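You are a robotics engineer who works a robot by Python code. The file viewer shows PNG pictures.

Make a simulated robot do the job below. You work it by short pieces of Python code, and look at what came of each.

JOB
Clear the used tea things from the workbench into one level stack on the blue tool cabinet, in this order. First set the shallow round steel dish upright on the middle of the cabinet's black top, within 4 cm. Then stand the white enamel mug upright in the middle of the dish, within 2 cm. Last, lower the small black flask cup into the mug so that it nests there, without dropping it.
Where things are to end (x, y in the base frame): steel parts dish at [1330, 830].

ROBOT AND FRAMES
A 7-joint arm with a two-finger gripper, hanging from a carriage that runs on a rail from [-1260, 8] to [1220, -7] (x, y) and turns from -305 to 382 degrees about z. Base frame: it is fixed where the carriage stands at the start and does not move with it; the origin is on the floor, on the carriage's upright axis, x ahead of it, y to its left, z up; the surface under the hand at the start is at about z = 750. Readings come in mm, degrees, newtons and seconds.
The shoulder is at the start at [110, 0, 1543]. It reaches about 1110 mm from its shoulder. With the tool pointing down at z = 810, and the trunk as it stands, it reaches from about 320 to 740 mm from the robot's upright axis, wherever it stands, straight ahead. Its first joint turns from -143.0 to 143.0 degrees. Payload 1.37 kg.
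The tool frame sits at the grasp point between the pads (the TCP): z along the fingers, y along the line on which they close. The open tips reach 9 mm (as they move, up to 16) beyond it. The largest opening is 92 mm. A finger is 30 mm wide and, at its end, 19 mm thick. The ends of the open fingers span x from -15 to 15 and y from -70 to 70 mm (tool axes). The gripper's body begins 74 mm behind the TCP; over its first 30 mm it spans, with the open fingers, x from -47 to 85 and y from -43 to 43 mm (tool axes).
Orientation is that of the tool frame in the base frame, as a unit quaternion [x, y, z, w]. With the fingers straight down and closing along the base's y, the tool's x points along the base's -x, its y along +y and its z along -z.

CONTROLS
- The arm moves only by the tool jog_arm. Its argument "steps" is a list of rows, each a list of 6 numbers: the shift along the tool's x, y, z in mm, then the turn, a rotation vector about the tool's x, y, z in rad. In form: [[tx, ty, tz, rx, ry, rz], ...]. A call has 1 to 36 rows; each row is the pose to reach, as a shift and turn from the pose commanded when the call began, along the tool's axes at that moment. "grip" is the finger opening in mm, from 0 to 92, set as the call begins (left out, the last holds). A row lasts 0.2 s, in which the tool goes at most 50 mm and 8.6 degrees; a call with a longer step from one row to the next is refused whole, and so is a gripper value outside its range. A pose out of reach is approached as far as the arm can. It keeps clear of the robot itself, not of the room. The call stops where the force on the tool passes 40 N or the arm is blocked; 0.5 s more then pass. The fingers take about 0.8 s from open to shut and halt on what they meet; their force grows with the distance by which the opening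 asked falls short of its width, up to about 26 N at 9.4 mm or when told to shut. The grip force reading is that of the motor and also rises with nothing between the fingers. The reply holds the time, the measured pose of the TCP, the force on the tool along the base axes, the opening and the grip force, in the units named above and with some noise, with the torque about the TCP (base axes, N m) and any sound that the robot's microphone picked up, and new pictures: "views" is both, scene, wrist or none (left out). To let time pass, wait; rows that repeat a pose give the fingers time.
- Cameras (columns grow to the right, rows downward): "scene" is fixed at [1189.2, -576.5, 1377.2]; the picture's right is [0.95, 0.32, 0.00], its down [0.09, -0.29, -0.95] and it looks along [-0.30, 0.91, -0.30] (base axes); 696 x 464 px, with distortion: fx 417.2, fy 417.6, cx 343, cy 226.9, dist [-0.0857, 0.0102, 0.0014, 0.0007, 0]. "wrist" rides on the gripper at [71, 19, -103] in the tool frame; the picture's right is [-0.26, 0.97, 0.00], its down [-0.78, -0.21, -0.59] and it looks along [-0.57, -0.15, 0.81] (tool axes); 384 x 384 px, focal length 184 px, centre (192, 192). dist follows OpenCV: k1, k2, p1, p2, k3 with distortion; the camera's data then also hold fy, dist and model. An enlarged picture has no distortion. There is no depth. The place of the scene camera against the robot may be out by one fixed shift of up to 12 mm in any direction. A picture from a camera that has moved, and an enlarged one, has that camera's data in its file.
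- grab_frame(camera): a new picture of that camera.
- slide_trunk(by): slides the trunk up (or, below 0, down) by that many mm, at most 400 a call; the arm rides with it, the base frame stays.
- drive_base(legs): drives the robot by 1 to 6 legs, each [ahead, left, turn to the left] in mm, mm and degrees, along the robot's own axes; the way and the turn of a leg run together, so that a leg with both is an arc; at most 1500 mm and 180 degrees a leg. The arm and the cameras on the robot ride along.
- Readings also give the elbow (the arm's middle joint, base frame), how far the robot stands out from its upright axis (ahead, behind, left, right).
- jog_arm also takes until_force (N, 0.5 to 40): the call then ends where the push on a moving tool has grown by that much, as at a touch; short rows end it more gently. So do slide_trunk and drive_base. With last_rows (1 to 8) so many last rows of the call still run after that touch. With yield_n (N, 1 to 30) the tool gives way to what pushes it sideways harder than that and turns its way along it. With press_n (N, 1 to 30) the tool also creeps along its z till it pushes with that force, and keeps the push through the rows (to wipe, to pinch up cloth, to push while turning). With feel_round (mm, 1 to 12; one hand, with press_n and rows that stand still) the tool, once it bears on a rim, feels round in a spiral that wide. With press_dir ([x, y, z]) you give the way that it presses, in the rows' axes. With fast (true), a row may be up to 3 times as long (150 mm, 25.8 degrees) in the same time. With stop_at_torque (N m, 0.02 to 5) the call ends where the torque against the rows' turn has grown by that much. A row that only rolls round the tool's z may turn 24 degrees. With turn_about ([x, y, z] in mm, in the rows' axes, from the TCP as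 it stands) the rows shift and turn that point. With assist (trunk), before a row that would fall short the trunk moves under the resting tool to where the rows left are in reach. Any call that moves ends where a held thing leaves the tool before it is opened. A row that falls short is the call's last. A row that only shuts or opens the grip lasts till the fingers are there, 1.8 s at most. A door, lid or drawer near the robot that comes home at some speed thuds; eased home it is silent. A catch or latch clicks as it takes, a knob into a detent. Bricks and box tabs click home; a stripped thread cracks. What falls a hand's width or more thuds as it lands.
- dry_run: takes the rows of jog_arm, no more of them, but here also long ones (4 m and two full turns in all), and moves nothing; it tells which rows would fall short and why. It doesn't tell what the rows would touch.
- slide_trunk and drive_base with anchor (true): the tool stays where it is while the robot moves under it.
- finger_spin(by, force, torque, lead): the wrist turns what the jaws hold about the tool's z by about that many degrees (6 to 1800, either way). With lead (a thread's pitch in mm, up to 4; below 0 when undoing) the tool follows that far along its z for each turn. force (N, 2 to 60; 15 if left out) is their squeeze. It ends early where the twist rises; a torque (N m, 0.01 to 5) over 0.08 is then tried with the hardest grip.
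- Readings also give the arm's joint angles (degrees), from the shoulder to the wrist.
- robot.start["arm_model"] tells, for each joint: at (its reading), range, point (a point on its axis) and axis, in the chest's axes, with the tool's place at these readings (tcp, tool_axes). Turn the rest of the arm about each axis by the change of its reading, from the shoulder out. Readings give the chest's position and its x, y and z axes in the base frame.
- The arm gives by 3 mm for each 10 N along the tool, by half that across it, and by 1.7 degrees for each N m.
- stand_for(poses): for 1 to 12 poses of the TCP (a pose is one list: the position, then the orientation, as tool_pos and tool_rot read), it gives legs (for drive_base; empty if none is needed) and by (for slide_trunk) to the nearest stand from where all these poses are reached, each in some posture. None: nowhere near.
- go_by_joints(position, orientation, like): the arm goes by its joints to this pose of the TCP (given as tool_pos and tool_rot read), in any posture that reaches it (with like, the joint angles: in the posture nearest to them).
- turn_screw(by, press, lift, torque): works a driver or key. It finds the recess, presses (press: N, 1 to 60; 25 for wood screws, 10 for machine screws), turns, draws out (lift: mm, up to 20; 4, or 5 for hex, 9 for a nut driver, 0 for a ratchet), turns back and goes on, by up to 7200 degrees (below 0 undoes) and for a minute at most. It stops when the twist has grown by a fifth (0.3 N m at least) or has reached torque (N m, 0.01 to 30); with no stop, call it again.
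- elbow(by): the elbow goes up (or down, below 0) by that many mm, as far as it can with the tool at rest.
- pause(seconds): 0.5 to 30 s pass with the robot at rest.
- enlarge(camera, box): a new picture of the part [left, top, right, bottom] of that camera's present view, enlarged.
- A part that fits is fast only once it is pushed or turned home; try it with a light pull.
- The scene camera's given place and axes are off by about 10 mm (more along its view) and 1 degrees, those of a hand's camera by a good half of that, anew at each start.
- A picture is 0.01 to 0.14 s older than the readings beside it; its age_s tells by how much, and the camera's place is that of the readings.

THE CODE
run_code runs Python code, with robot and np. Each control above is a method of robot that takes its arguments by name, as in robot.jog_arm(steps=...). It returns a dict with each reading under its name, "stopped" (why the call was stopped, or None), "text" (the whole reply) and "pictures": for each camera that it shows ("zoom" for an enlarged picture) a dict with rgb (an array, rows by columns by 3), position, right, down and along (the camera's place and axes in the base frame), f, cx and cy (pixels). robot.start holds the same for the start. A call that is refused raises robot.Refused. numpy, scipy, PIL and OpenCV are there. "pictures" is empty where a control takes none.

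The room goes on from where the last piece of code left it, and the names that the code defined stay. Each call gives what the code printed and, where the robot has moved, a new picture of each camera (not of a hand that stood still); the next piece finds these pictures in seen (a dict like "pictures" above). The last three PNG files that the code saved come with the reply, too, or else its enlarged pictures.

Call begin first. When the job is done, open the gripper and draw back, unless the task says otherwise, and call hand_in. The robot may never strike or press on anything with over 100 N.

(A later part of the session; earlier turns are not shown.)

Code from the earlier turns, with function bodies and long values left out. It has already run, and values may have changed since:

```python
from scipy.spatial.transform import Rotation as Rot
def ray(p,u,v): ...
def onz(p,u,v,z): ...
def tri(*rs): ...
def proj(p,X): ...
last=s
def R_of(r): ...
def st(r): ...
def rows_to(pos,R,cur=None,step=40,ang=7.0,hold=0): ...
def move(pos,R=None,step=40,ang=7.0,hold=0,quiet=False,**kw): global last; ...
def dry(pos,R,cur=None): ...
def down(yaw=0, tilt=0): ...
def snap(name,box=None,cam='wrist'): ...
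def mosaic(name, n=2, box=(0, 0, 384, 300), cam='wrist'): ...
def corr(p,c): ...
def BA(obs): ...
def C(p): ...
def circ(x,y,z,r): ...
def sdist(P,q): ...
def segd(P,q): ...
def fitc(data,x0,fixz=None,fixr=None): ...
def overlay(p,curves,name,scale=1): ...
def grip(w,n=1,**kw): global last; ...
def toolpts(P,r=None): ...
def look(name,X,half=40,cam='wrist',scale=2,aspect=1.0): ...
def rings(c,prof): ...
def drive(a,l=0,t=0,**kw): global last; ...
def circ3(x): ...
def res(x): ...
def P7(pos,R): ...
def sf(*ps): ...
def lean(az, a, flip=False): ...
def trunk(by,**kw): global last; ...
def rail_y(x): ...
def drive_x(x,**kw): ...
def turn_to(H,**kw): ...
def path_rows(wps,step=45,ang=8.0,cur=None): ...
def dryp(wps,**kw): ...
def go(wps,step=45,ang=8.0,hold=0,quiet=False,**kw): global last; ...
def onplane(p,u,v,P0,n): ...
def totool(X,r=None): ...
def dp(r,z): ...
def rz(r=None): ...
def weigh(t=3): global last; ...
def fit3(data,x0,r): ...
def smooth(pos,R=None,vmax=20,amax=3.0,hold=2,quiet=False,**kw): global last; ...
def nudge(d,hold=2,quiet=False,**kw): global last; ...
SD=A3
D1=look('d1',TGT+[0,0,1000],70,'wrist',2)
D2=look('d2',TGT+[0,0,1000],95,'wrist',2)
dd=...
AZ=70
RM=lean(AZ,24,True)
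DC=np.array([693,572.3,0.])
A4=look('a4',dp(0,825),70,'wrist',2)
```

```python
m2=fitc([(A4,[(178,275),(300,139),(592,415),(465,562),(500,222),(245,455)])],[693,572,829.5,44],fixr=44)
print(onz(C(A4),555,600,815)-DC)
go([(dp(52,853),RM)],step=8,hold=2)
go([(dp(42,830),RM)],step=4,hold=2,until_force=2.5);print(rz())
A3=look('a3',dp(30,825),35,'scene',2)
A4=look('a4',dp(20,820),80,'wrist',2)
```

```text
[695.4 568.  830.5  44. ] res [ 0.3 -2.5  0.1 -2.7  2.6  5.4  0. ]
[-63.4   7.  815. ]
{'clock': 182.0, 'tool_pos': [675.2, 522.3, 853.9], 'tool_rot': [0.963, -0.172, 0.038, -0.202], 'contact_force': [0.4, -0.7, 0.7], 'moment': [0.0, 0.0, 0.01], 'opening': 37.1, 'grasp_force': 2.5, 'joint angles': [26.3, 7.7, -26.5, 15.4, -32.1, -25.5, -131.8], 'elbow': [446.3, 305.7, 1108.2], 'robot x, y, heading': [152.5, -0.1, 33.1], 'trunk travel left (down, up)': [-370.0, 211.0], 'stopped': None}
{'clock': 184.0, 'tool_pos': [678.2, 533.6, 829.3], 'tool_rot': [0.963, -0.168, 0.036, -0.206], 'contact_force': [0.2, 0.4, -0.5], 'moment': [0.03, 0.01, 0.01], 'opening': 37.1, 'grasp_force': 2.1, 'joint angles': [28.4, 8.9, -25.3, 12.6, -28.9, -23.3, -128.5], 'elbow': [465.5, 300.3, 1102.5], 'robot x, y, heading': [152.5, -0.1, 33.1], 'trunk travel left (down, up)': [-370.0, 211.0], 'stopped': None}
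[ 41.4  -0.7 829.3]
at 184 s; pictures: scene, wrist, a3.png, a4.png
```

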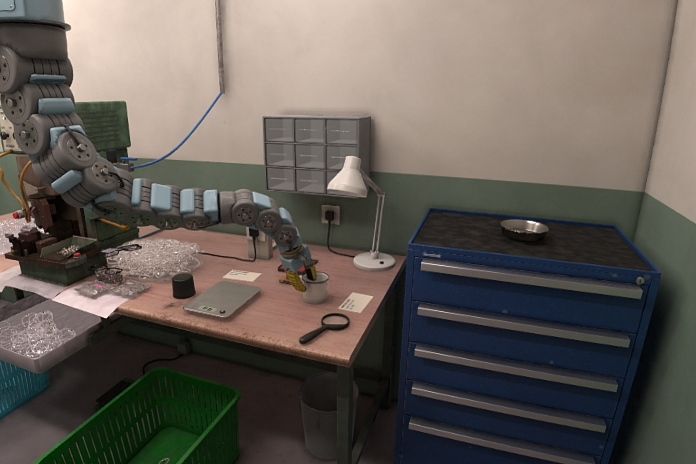

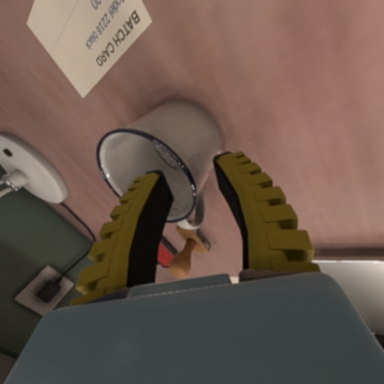

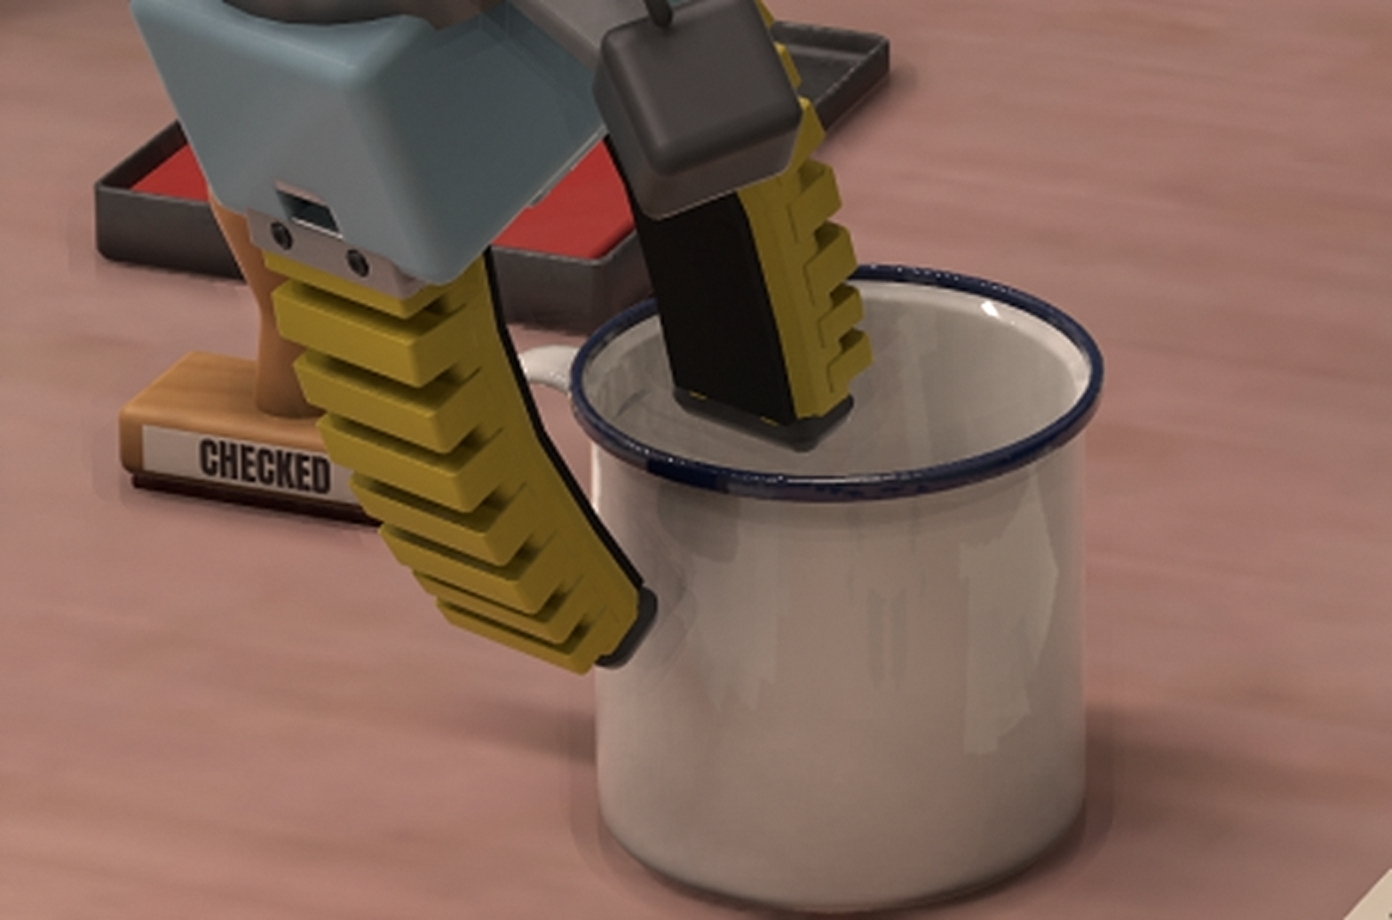

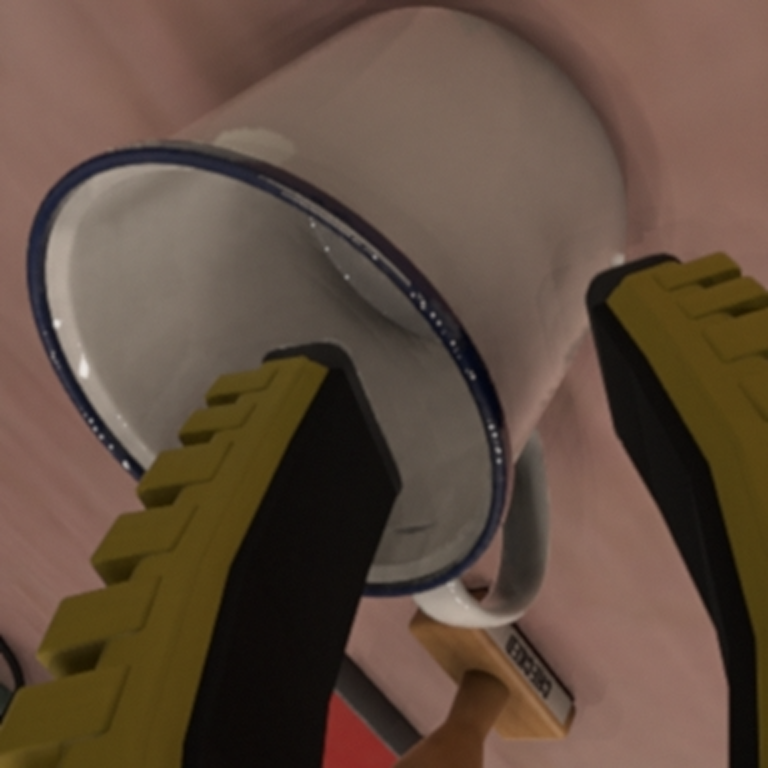

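```python
m3=fitc([(A4,[(27,265),(150,143),(509,460),(395,597),(330,195),(125,468),(450,310)])],[693,572,829.5,44],fixr=44)
DC=np.array([m3[0],m3[1],0]);print(rz())
go([(dp(41.5,819),RM)],step=3,hold=2,until_force=2.5);print(rz())
grip(16,5);print(last['opening'],last['mean force'])
A3=look('a3',dp(30,825),35,'scene',2)
A4=look('a4',dp(20,820),80,'wrist',2)
```

```text
[694.3 569.3 830.1  44. ] res [-0.  -3.7 -4.5 -0.1  5.2  3.9  2.6  0. ]
[ 39.1  -2.9 829.3]
{'clock': 185.4, 'tool_pos': [680.6, 530.6, 819.9], 'tool_rot': [0.963, -0.168, 0.036, -0.206], 'contact_force': [-0.3, 0.3, -1.2], 'moment': [-0.03, -0.02, 0.02], 'opening': 37.1, 'grasp_force': 2.4, 'joint angles': [29.0, 9.2, -24.8, 11.8, -27.9, -22.6, -128.2], 'elbow': [470.4, 298.1, 1099.9], 'robot x, y, heading': [152.5, -0.1, 33.1], 'trunk travel left (down, up)': [-370.0, 211.0], 'stopped': None}
[ 41.1   0.4 819.9]
17.6 [0.27, 0.14, -0.11]
at 187 s; pictures: scene, wrist, a3.png, a4.png
```

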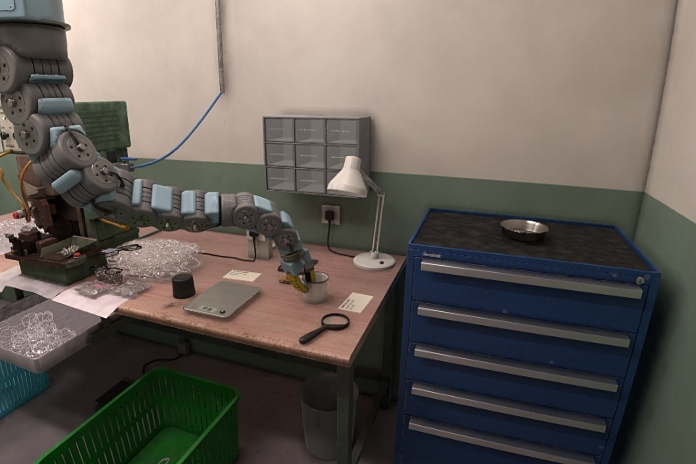

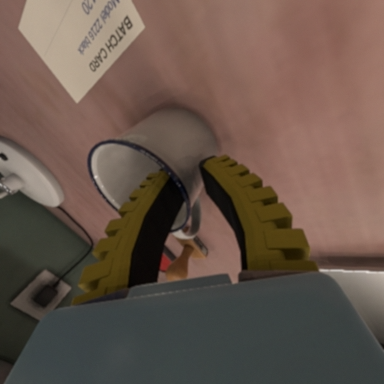

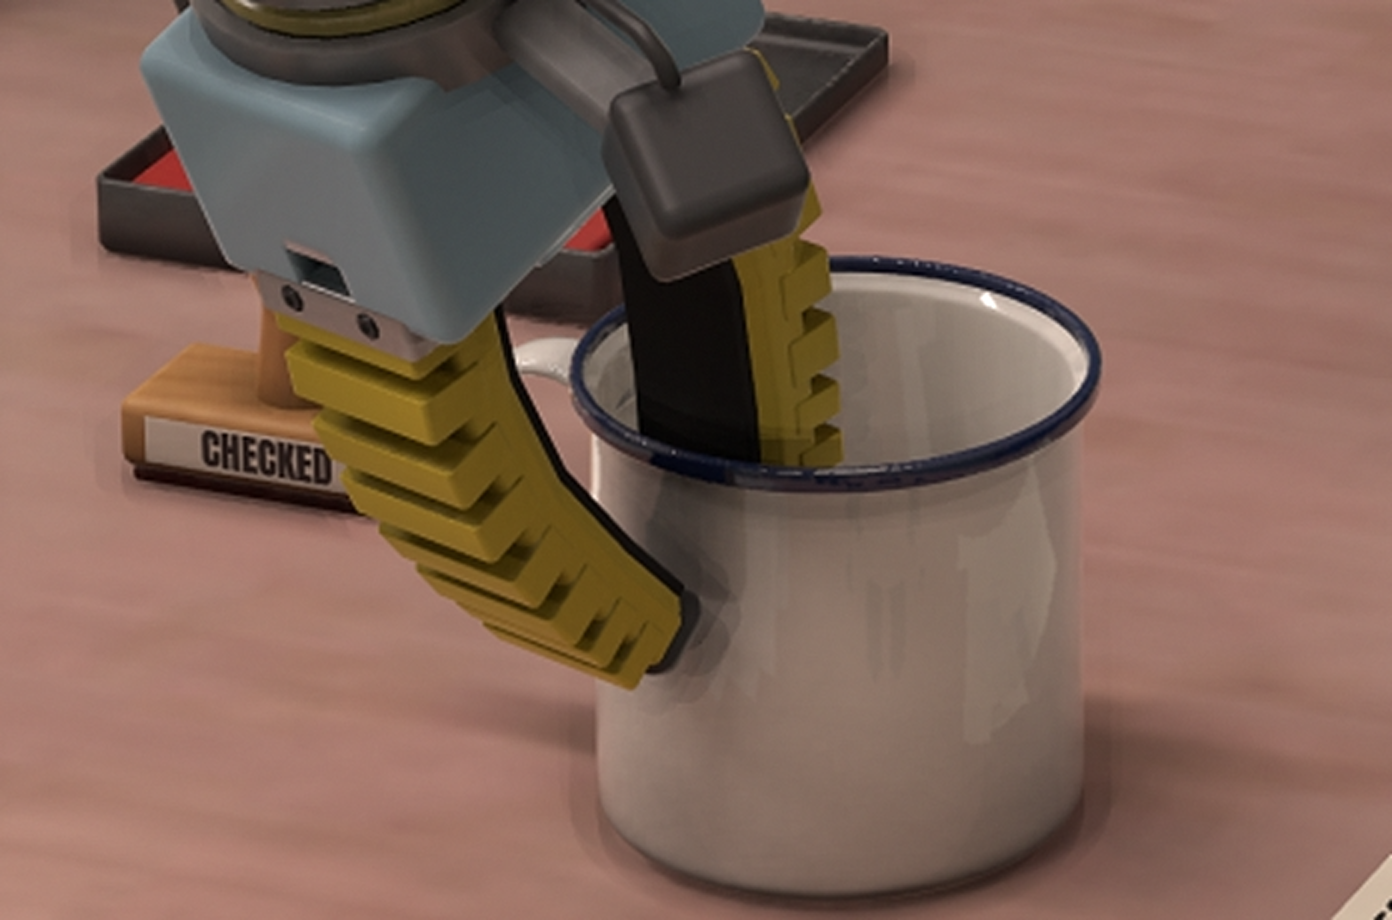

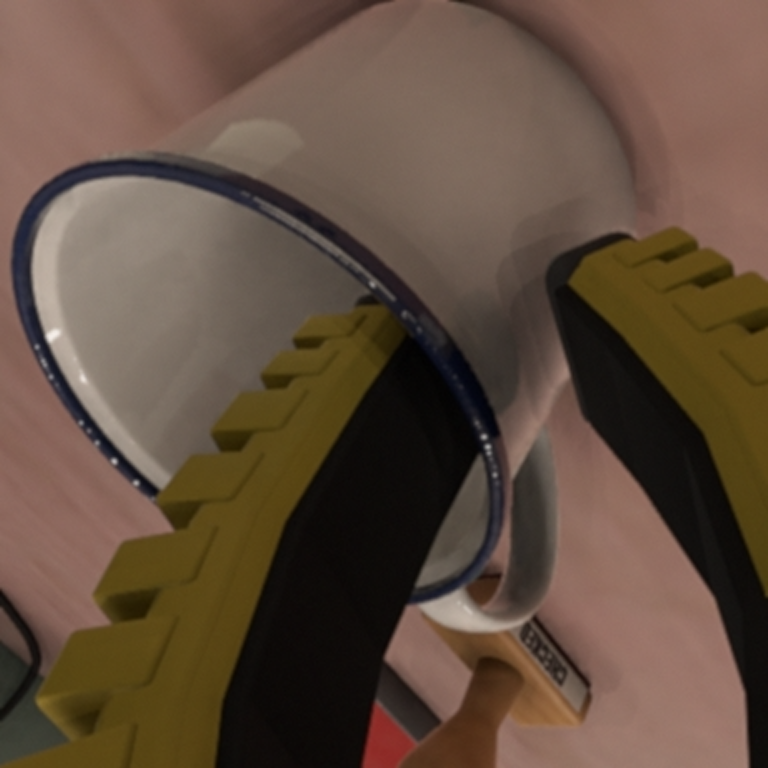

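```python
MUG0=A4
grip(0,6);st(last)
nudge([0,0,25],step=4,hold=3)
weigh(3)
A3=look('a3',dp(10,835),45,'scene',2)
A4=look('a4',dp(15,835),90,'wrist',2)
```

```text
{'clock': 188.6, 'tool_pos': [680.1, 530.1, 819.2], 'tool_rot': [0.963, -0.169, 0.035, -0.205], 'contact_force': [0.2, 0.2, -0.1], 'moment': [0.0, -0.01, 0.0], 'opening': 0.0, 'grasp_force': 21.9, 'joint angles': [29.0, 9.2, -24.8, 11.8, -27.8, -22.6, -128.1], 'elbow': [470.4, 298.1, 1099.9], 'robot x, y, heading': [152.5, -0.1, 33.1], 'trunk travel left (down, up)': [-370.0, 211.0], 'stopped': None}
[680.6, 529.5, 844.0] [0.3, 0.9, -1.6] [0.05, -0.29, -1.21] [-0.03, 0.01, 0.01] 0.0 22.4 None
{'contact_force': [0.4, -0.5, -0.8], 'mean force': [-0.01, 0.11, -1.4], 'moment': [-0.07, 0.02, -0.02], 'opening': 0.0, 'grasp_force': 21.6}
at 194 s; pictures: scene, wrist, a3.png, a4.png
```

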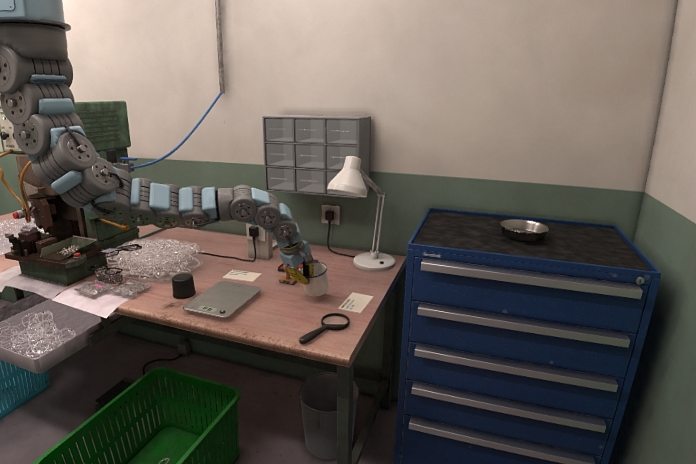

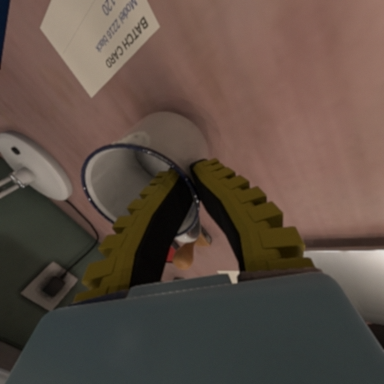

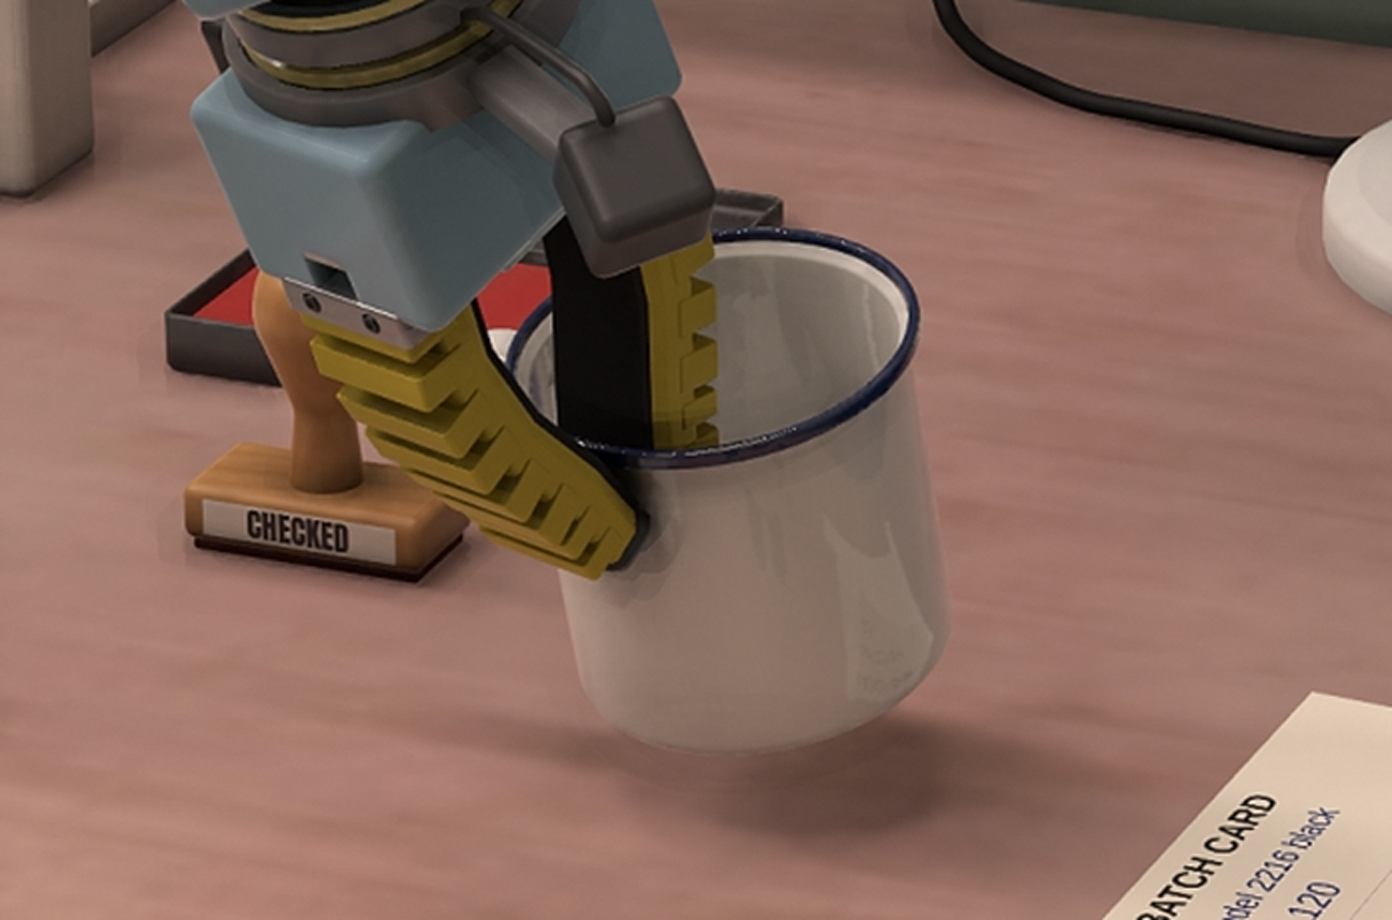

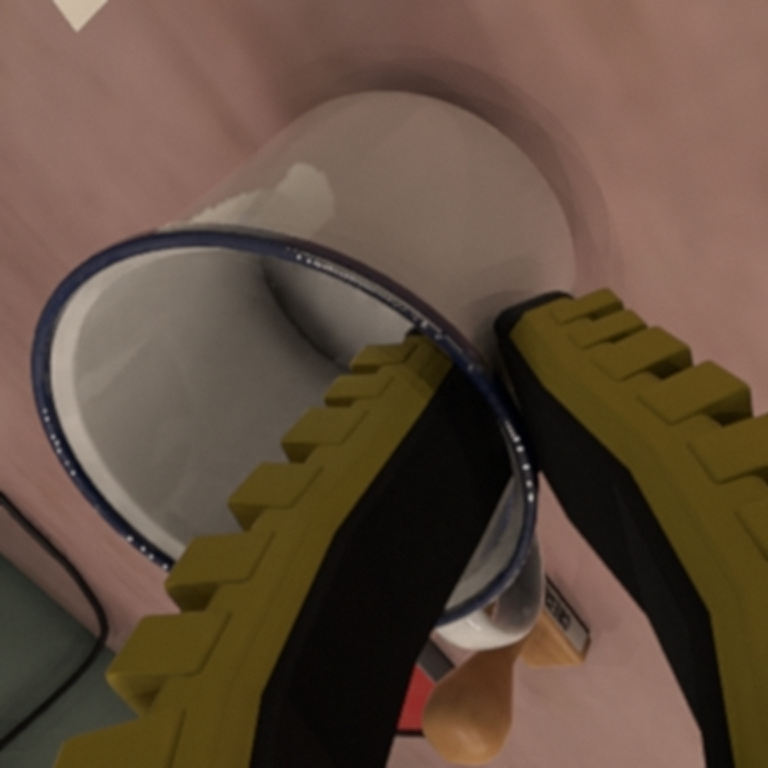

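```python
wp=[(31,370),(185,230),(539,490),(455,621),(330,251),(165,570),(70,480),(450,330),(70,275)]
sp=[(507,362),(770,227),(920,320),(680,469),(850,422),(545,302),(890,260)]
xa=fit3([(A4,wp)],[693,570,860,0.2,-0.1],44)
xb=fit3([(A4,wp),(A3,sp)],xa,44)
xc=fit3([(A3,sp)],xb,44)
for x in (xa,xb,xc):
    n=Rot.from_rotvec([x[3],x[4],0]).apply([0,0,1]);print(totool(x[:3]),np.round(R_of(last).inv().apply(n),3).tolist())
def mugcurves(c,n):
    Rr=Rot.align_vectors([n],[[0,0,1]])[0]
    return [Rr.apply(circ(0,0,z_,r_))+c for z_,r_ in [(0,44),(-72,41),(-79,36)]]
x=xa;n=Rot.from_rotvec([x[3],x[4],0]).apply([0,0,1])
overlay(A4,mugcurves(x[:3],n),'o1');overlay(A3,mugcurves(x[:3],n),'o2')
```

```text
[689.8 564.1 857.6] tilt [12.6 -4. ] [ 0.3 -0.3 -0.1  0.3  3.6 -1.1  0.5 -0.6 -0.4]
[690.  565.6 856.8] tilt [13.5 -3.3] [ 0.4 -2.4  5.5  3.7  1.9 -2.7 -0.5 -0.1 -1.  -6.3  7.1  9.  -6.1  3.2
 -0.2 12.6]
[693.1 563.5 859.6] tilt [13.5 -2.9] [ 0.3 -0.3 -1.7 -0.7  2.  -0.3  1.5]
[ -3.1 -38.2   2.1] [0.007, -0.187, -0.982]
[ -3.4 -39.3   3.5] [0.024, -0.178, -0.984]
[  0.2 -39.6   0.6] [0.031, -0.179, -0.983]
at 194 s; pictures: o1.png, o2.png
```

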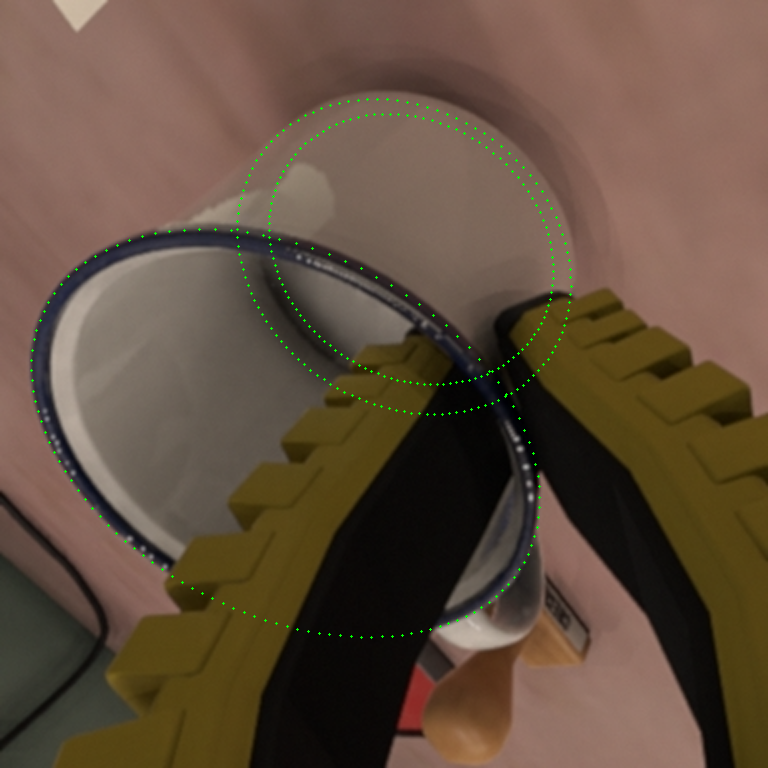

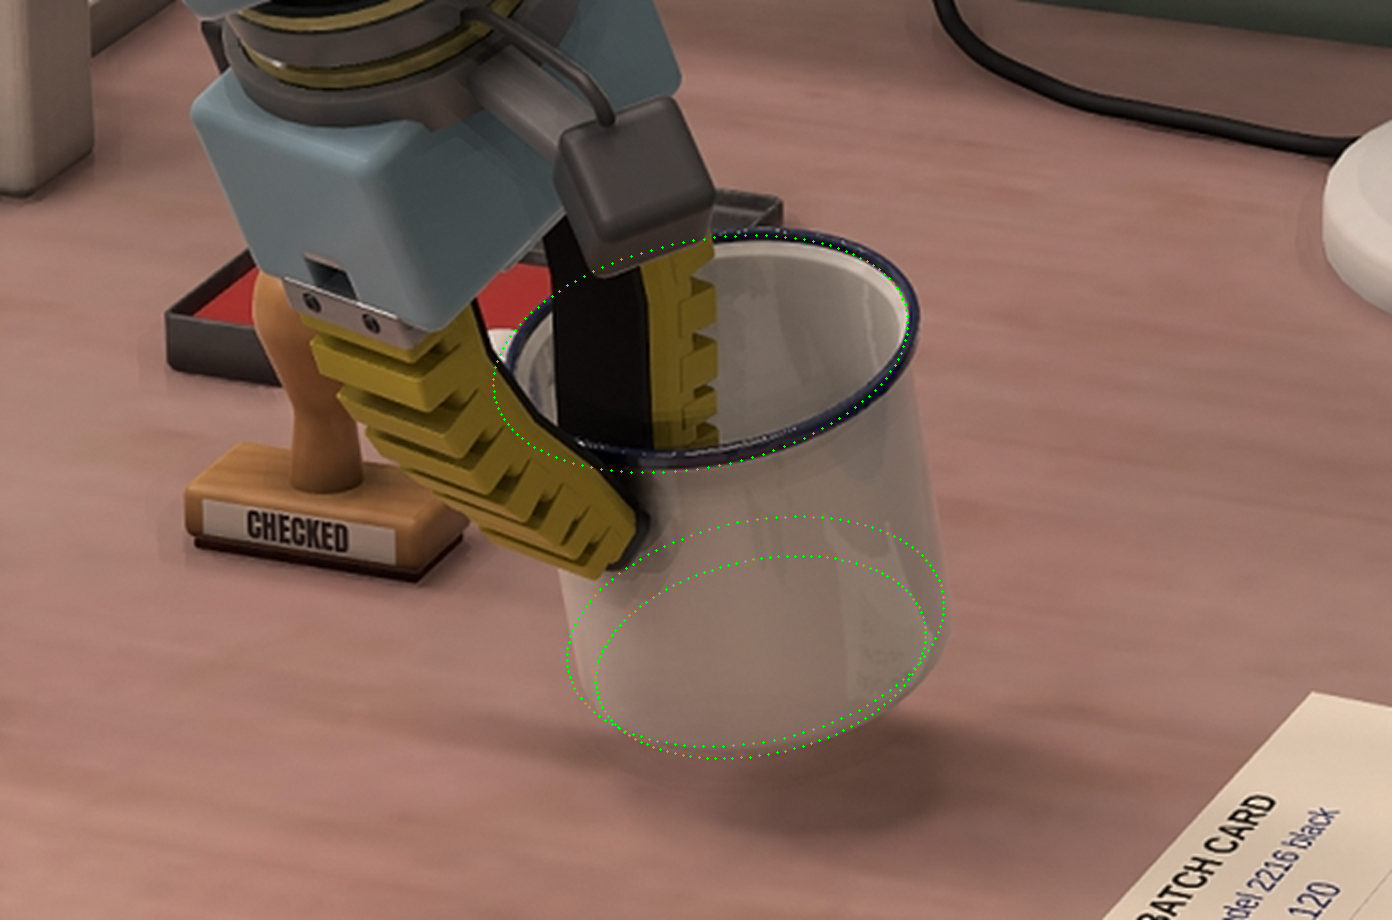

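```python
MUG_T=np.array([-1.0,-38.6,2.0]);MUG_N=np.array([0.018,-0.182,-0.983]);MUG_N/=np.linalg.norm(MUG_N)
def level(R,nT): 
    return Rot.align_vectors([[0,0,1]],[R.apply(nT)])[0]*R
RL=level(lean(AZ,10.5,True),MUG_N)
dryp([([680,490,920],RL),([700,450,1020],RL)])
smooth([680,490,920],RL,vmax=12,amax=2)
smooth([700,450,1020],RL,vmax=15,amax=2)
trunk(100)
A3=look('a3',toolpts(MUG_T)-[0,0,30],45,'scene',2)
```

```text
5 every row is in reach
{'clock': 196.6, 'tool_pos': [680.0, 491.8, 919.8], 'tool_rot': [0.981, -0.172, 0.028, -0.088], 'contact_force': [0.0, 0.5, -1.2], 'moment': [-0.05, 0.01, 0.01], 'opening': 0.0, 'grasp_force': 22.3, 'joint angles': [26.5, 10.2, -31.1, 16.1, -47.0, -32.5, -128.7], 'elbow': [462.0, 330.0, 1162.3], 'robot x, y, heading': [152.5, -0.1, 33.1], 'trunk travel left (down, up)': [-370.0, 211.0], 'stopped': None}
{'clock': 199.5, 'tool_pos': [698.4, 448.7, 1018.1], 'tool_rot': [0.98, -0.175, 0.021, -0.09], 'contact_force': [0.0, -0.2, -1.3], 'moment': [-0.06, 0.01, 0.02], 'opening': 0.0, 'grasp_force': 22.1, 'joint angles': [22.6, 11.7, -32.3, 21.2, -52.4, -38.5, -139.3], 'elbow': [473.2, 336.3, 1215.0], 'robot x, y, heading': [152.5, -0.1, 33.1], 'trunk travel left (down, up)': [-360.0, 221.0], 'stopped': None}
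{'clock': 201.2, 'tool_pos': [699.7, 449.3, 1117.7], 'tool_rot': [0.98, -0.175, 0.022, -0.091], 'contact_force': [-0.3, 0.2, -1.4], 'moment': [-0.08, -0.03, -0.01], 'opening': 0.0, 'grasp_force': 21.7, 'joint angles': [21.5, 11.8, -31.5, 21.5, -51.3, -38.8, -139.3], 'elbow': [472.6, 336.3, 1306.6], 'robot x, y, heading': [152.5, -0.0, 33.1], 'trunk travel left (down, up)': [-460.0, 121.0], 'stopped': None}
at 201 s; pictures: scene, wrist, a3.png
```

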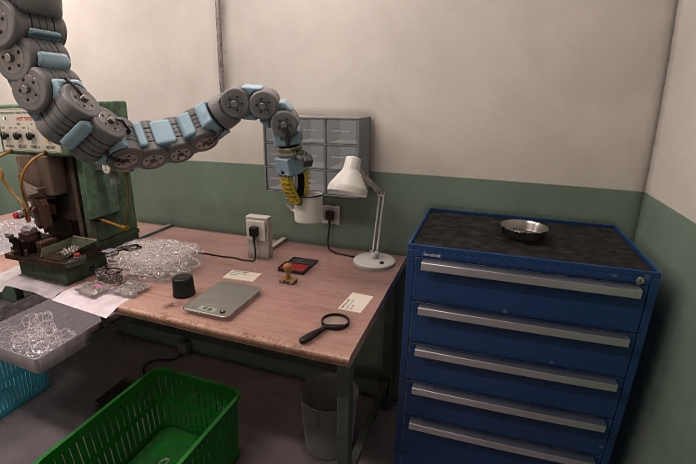

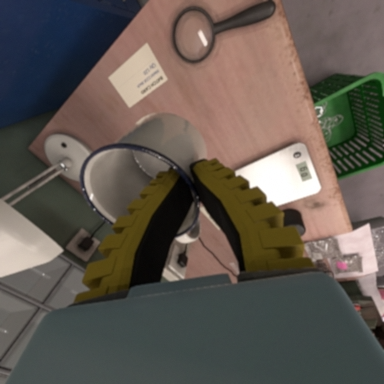

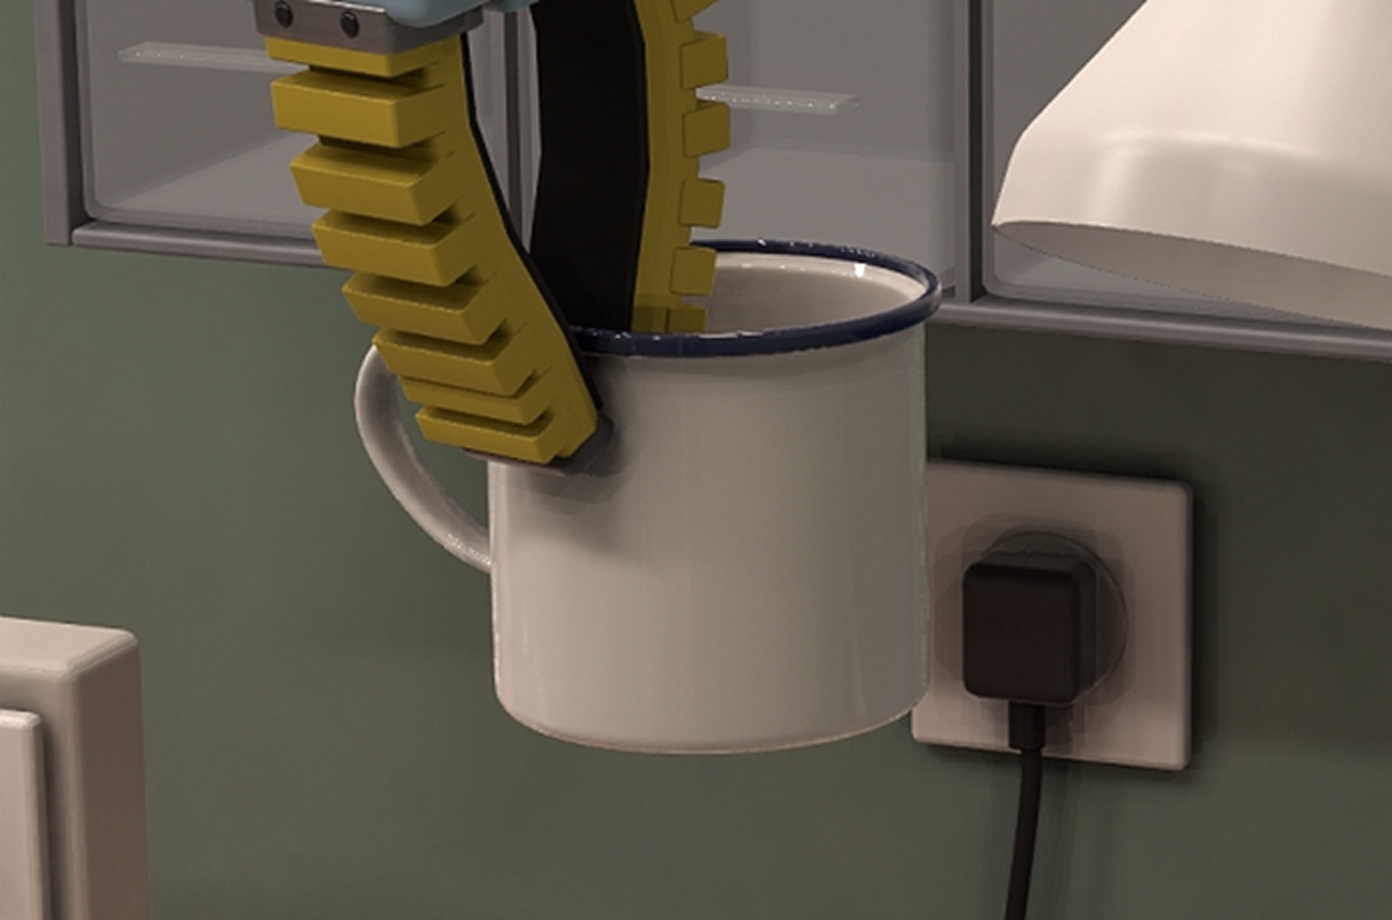

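```python
drive_x(880)
turn_to(55)
drive_x(1050)
turn_to(70)
drive_x(1140)
DISH=np.array([1323,809.5,1003.])
RL2=level(lean(80,10.5,True),MUG_N)
offm=RL2.apply(MUG_T);print(offm)
pm=(DISH-offm)*[1,1,0]
dryp([(pm+[0,0,1110],RL2),(pm+[0,0,1035],RL2)])
```

```text
{'clock': 205.3, 'tool_pos': [1427.6, 441.5, 1119.4], 'tool_rot': [0.98, -0.177, 0.023, -0.089], 'contact_force': [0.2, 0.1, -0.9], 'moment': [-0.03, 0.02, 0.0], 'opening': 0.0, 'grasp_force': 21.4, 'joint angles': [21.4, 11.9, -31.5, 21.5, -51.4, -38.8, -139.3], 'elbow': [1202.9, 328.6, 1309.8], 'robot x, y, heading': [883.3, -7.0, 32.8], 'trunk travel left (down, up)': [-458.0, 123.0], 'stopped': None}
{'clock': 206.9, 'tool_pos': [1221.2, 615.1, 1119.3], 'tool_rot': [0.996, 0.014, 0.005, -0.093], 'contact_force': [0.4, -0.6, -1.5], 'moment': [-0.05, 0.01, 0.03], 'opening': 0.0, 'grasp_force': 22.3, 'joint angles': [21.5, 11.9, -31.5, 21.5, -51.4, -38.8, -139.3], 'elbow': [1056.7, 423.0, 1312.8], 'robot x, y, heading': [880.4, -4.1, 54.8], 'trunk travel left (down, up)': [-458.0, 123.0], 'stopped': None}
{'clock': 208.5, 'tool_pos': [1394.4, 613.6, 1119.6], 'tool_rot': [0.996, 0.013, 0.005, -0.093], 'contact_force': [-0.4, 0.4, -1.5], 'moment': [-0.05, 0.01, 0.02], 'opening': 0.0, 'grasp_force': 22.5, 'joint angles': [21.4, 11.9, -31.5, 21.5, -51.4, -38.8, -139.3], 'elbow': [1225.0, 423.8, 1309.3], 'robot x, y, heading': [1050.7, -6.7, 54.5], 'trunk travel left (down, up)': [-458.0, 123.0], 'stopped': None}
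{'clock': 209.9, 'tool_pos': [1214.4, 682.3, 1119.9], 'tool_rot': [0.985, 0.149, -0.008, -0.093], 'contact_force': [-0.7, 1.1, -0.8], 'moment': [-0.04, -0.05, 0.01], 'opening': 0.0, 'grasp_force': 21.9, 'joint angles': [21.5, 11.9, -31.5, 21.5, -51.4, -38.8, -139.3], 'elbow': [1103.4, 455.3, 1307.6], 'robot x, y, heading': [1050.9, -7.3, 70.3], 'trunk travel left (down, up)': [-458.0, 123.0], 'stopped': None}
{'clock': 211.2, 'tool_pos': [1298.6, 681.3, 1119.3], 'tool_rot': [0.984, 0.15, -0.008, -0.093], 'contact_force': [-0.5, 0.2, -1.4], 'moment': [-0.08, -0.05, -0.01], 'opening': 0.0, 'grasp_force': 22.4, 'joint angles': [21.4, 11.9, -31.5, 21.5, -51.4, -38.8, -139.3], 'elbow': [1187.4, 451.8, 1306.8], 'robot x, y, heading': [1140.8, -7.2, 70.3], 'trunk travel left (down, up)': [-458.0, 123.0], 'stopped': None}
[ 5.6 37.9  5. ]
6 every row is in reach
at 211 s; pictures: scene, wrist
```

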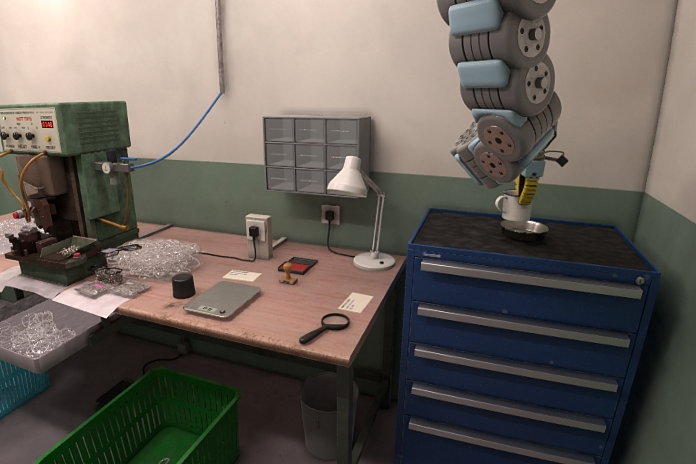

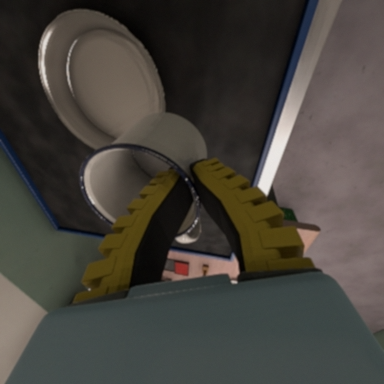

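```python
smooth(pm+[0,0,1115],RL2,vmax=12,amax=2.5)
smooth(pm+[0,0,1085],RL2,vmax=8,hold=3)
A3=look('a3',DISH+[0,0,35],55,'scene',2)
A4=look('a4',DISH+[0,0,20],115,'wrist',2)
n=R_of(last).apply(MUG_N)
overlay(A4,mugcurves(toolpts(MUG_T),n)+[circ(*DISH,74.5)],'o1');overlay(A3,mugcurves(toolpts(MUG_T),n)+[circ(*DISH,74.5)],'o2')
```

```text
{'clock': 215.4, 'tool_pos': [1318.7, 772.0, 1114.5], 'tool_rot': [0.992, -0.087, 0.02, -0.09], 'contact_force': [0.4, 0.4, -0.5], 'moment': [-0.05, 0.02, -0.01], 'opening': 0.0, 'grasp_force': 22.2, 'joint angles': [24.4, 19.0, -24.9, 12.2, -28.2, -34.3, -91.1], 'elbow': [1262.9, 507.4, 1332.8], 'robot x, y, heading': [1141.2, -7.2, 70.3], 'trunk travel left (down, up)': [-458.0, 123.0], 'stopped': None}
{'clock': 217.3, 'tool_pos': [1316.5, 771.2, 1085.5], 'tool_rot': [0.992, -0.088, 0.014, -0.091], 'contact_force': [0.5, -0.2, -1.8], 'moment': [-0.06, 0.04, 0.02], 'opening': 0.0, 'grasp_force': 22.1, 'joint angles': [24.4, 18.5, -24.1, 11.5, -27.1, -32.9, -90.7], 'elbow': [1260.8, 506.4, 1319.1], 'robot x, y, heading': [1141.2, -7.2, 70.3], 'trunk travel left (down, up)': [-458.0, 123.0], 'stopped': None}
at 217 s; pictures: scene, wrist, a4.png, o1.png, o2.png
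```

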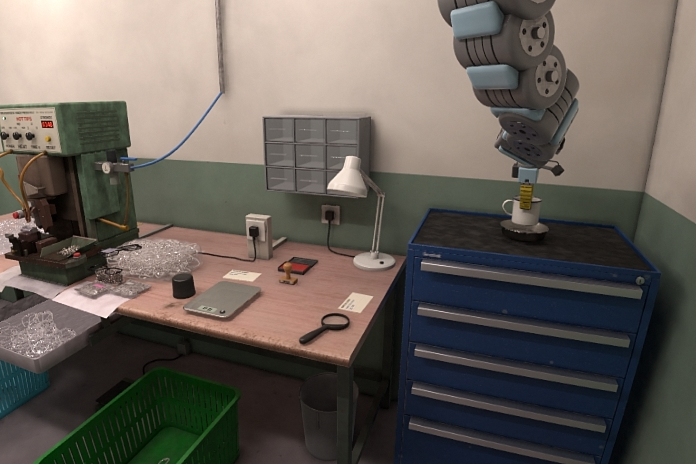

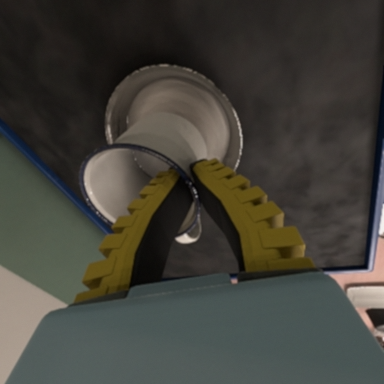

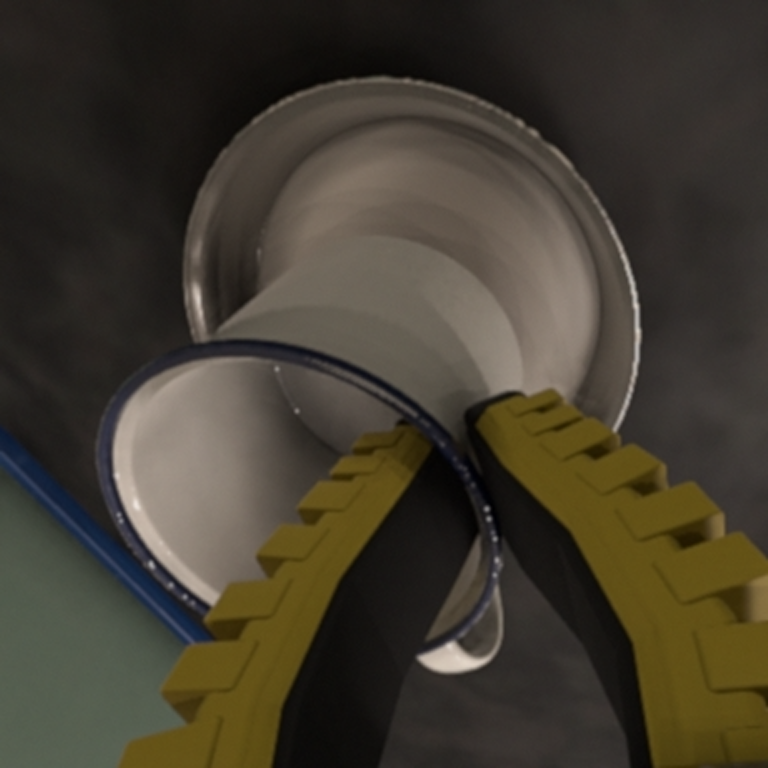

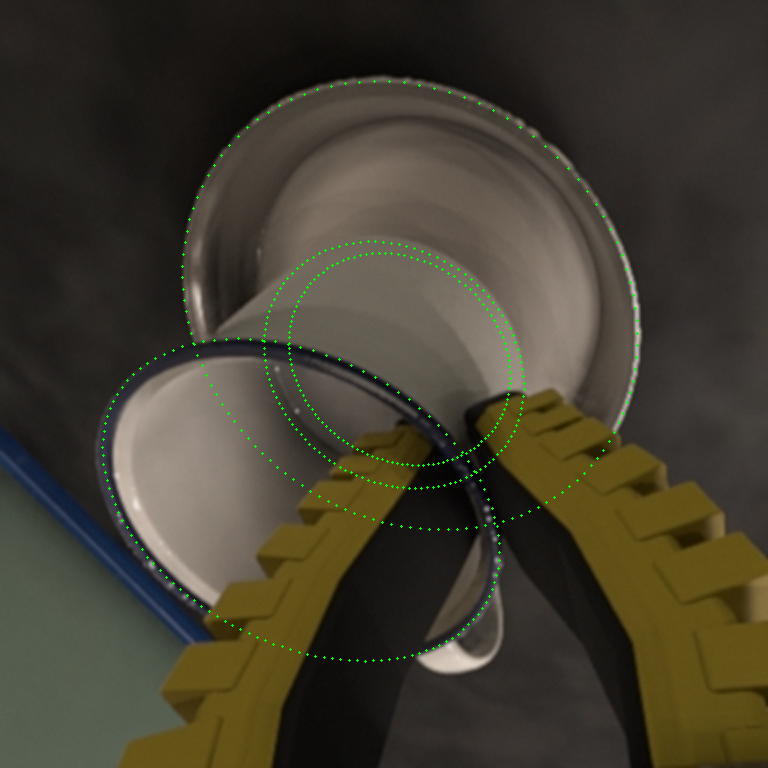

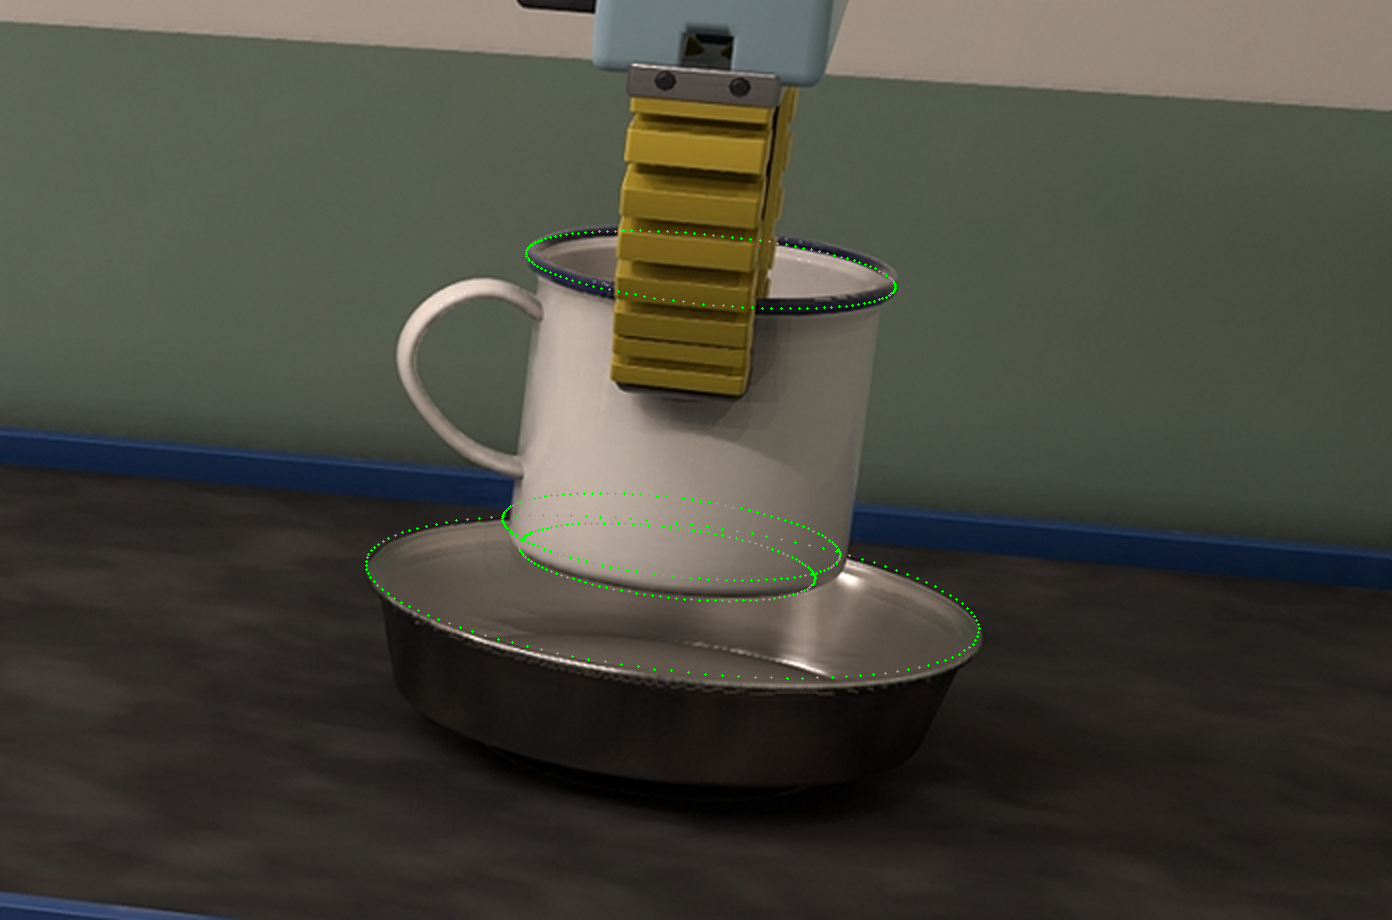

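```python
MUG_N=np.array([-0.004,-0.182,-0.983]);MUG_N/=np.linalg.norm(MUG_N)
RL2=level(lean(80,10.5,True),MUG_N);offm=RL2.apply(MUG_T);pm=(DISH+[0,-1,0]-offm)*[1,1,0]
smooth(pm+[0,0,1062],RL2,vmax=5,hold=3)
go([(pm+[0,0,1038],RL2)],step=1.5,until_force=2.0)
weigh(2);print(last['tool_pos'])
A3=look('a3',DISH+[0,0,20],55,'scene',2)
A4=look('a4',DISH+[0,0,20],125,'wrist',2)
```

```text
{'clock': 219.6, 'tool_pos': [1317.8, 770.7, 1061.0], 'tool_rot': [0.992, -0.083, 0.008, -0.091], 'contact_force': [0.5, -0.5, -1.4], 'moment': [-0.02, 0.0, -0.01], 'opening': 0.0, 'grasp_force': 22.0, 'joint angles': [24.7, 18.4, -23.4, 10.6, -25.5, -31.6, -90.7], 'elbow': [1271.7, 502.3, 1306.8], 'robot x, y, heading': [1141.2, -7.2, 70.3], 'trunk travel left (down, up)': [-458.0, 123.0], 'stopped': None}
{'clock': 222.7, 'tool_pos': [1316.7, 770.4, 1046.8], 'tool_rot': [0.992, -0.088, 0.004, -0.089], 'contact_force': [-0.8, 0.4, 0.5], 'moment': [-0.07, 0.02, -0.03], 'opening': 0.0, 'grasp_force': 22.4, 'joint angles': [24.4, 18.5, -22.6, 9.8, -24.0, -30.6, -89.4], 'elbow': [1275.2, 505.0, 1302.1], 'robot x, y, heading': [1141.2, -7.2, 70.3], 'trunk travel left (down, up)': [-459.0, 122.0], 'stopped': "stopped in row 13: the force on the tool changed by as much as was asked; the commanded pose now lies on the row's line, as far along as the tool got"}
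{'contact_force': [-0.6, -1.3, -0.6], 'mean force': [-0.18, -0.13, 0.16], 'moment': [-0.07, 0.0, -0.03], 'opening': 0.0, 'grasp_force': 22.1}
[1316.7, 770.4, 1046.8]
at 225 s; pictures: scene, wrist, a3.png, a4.png
```

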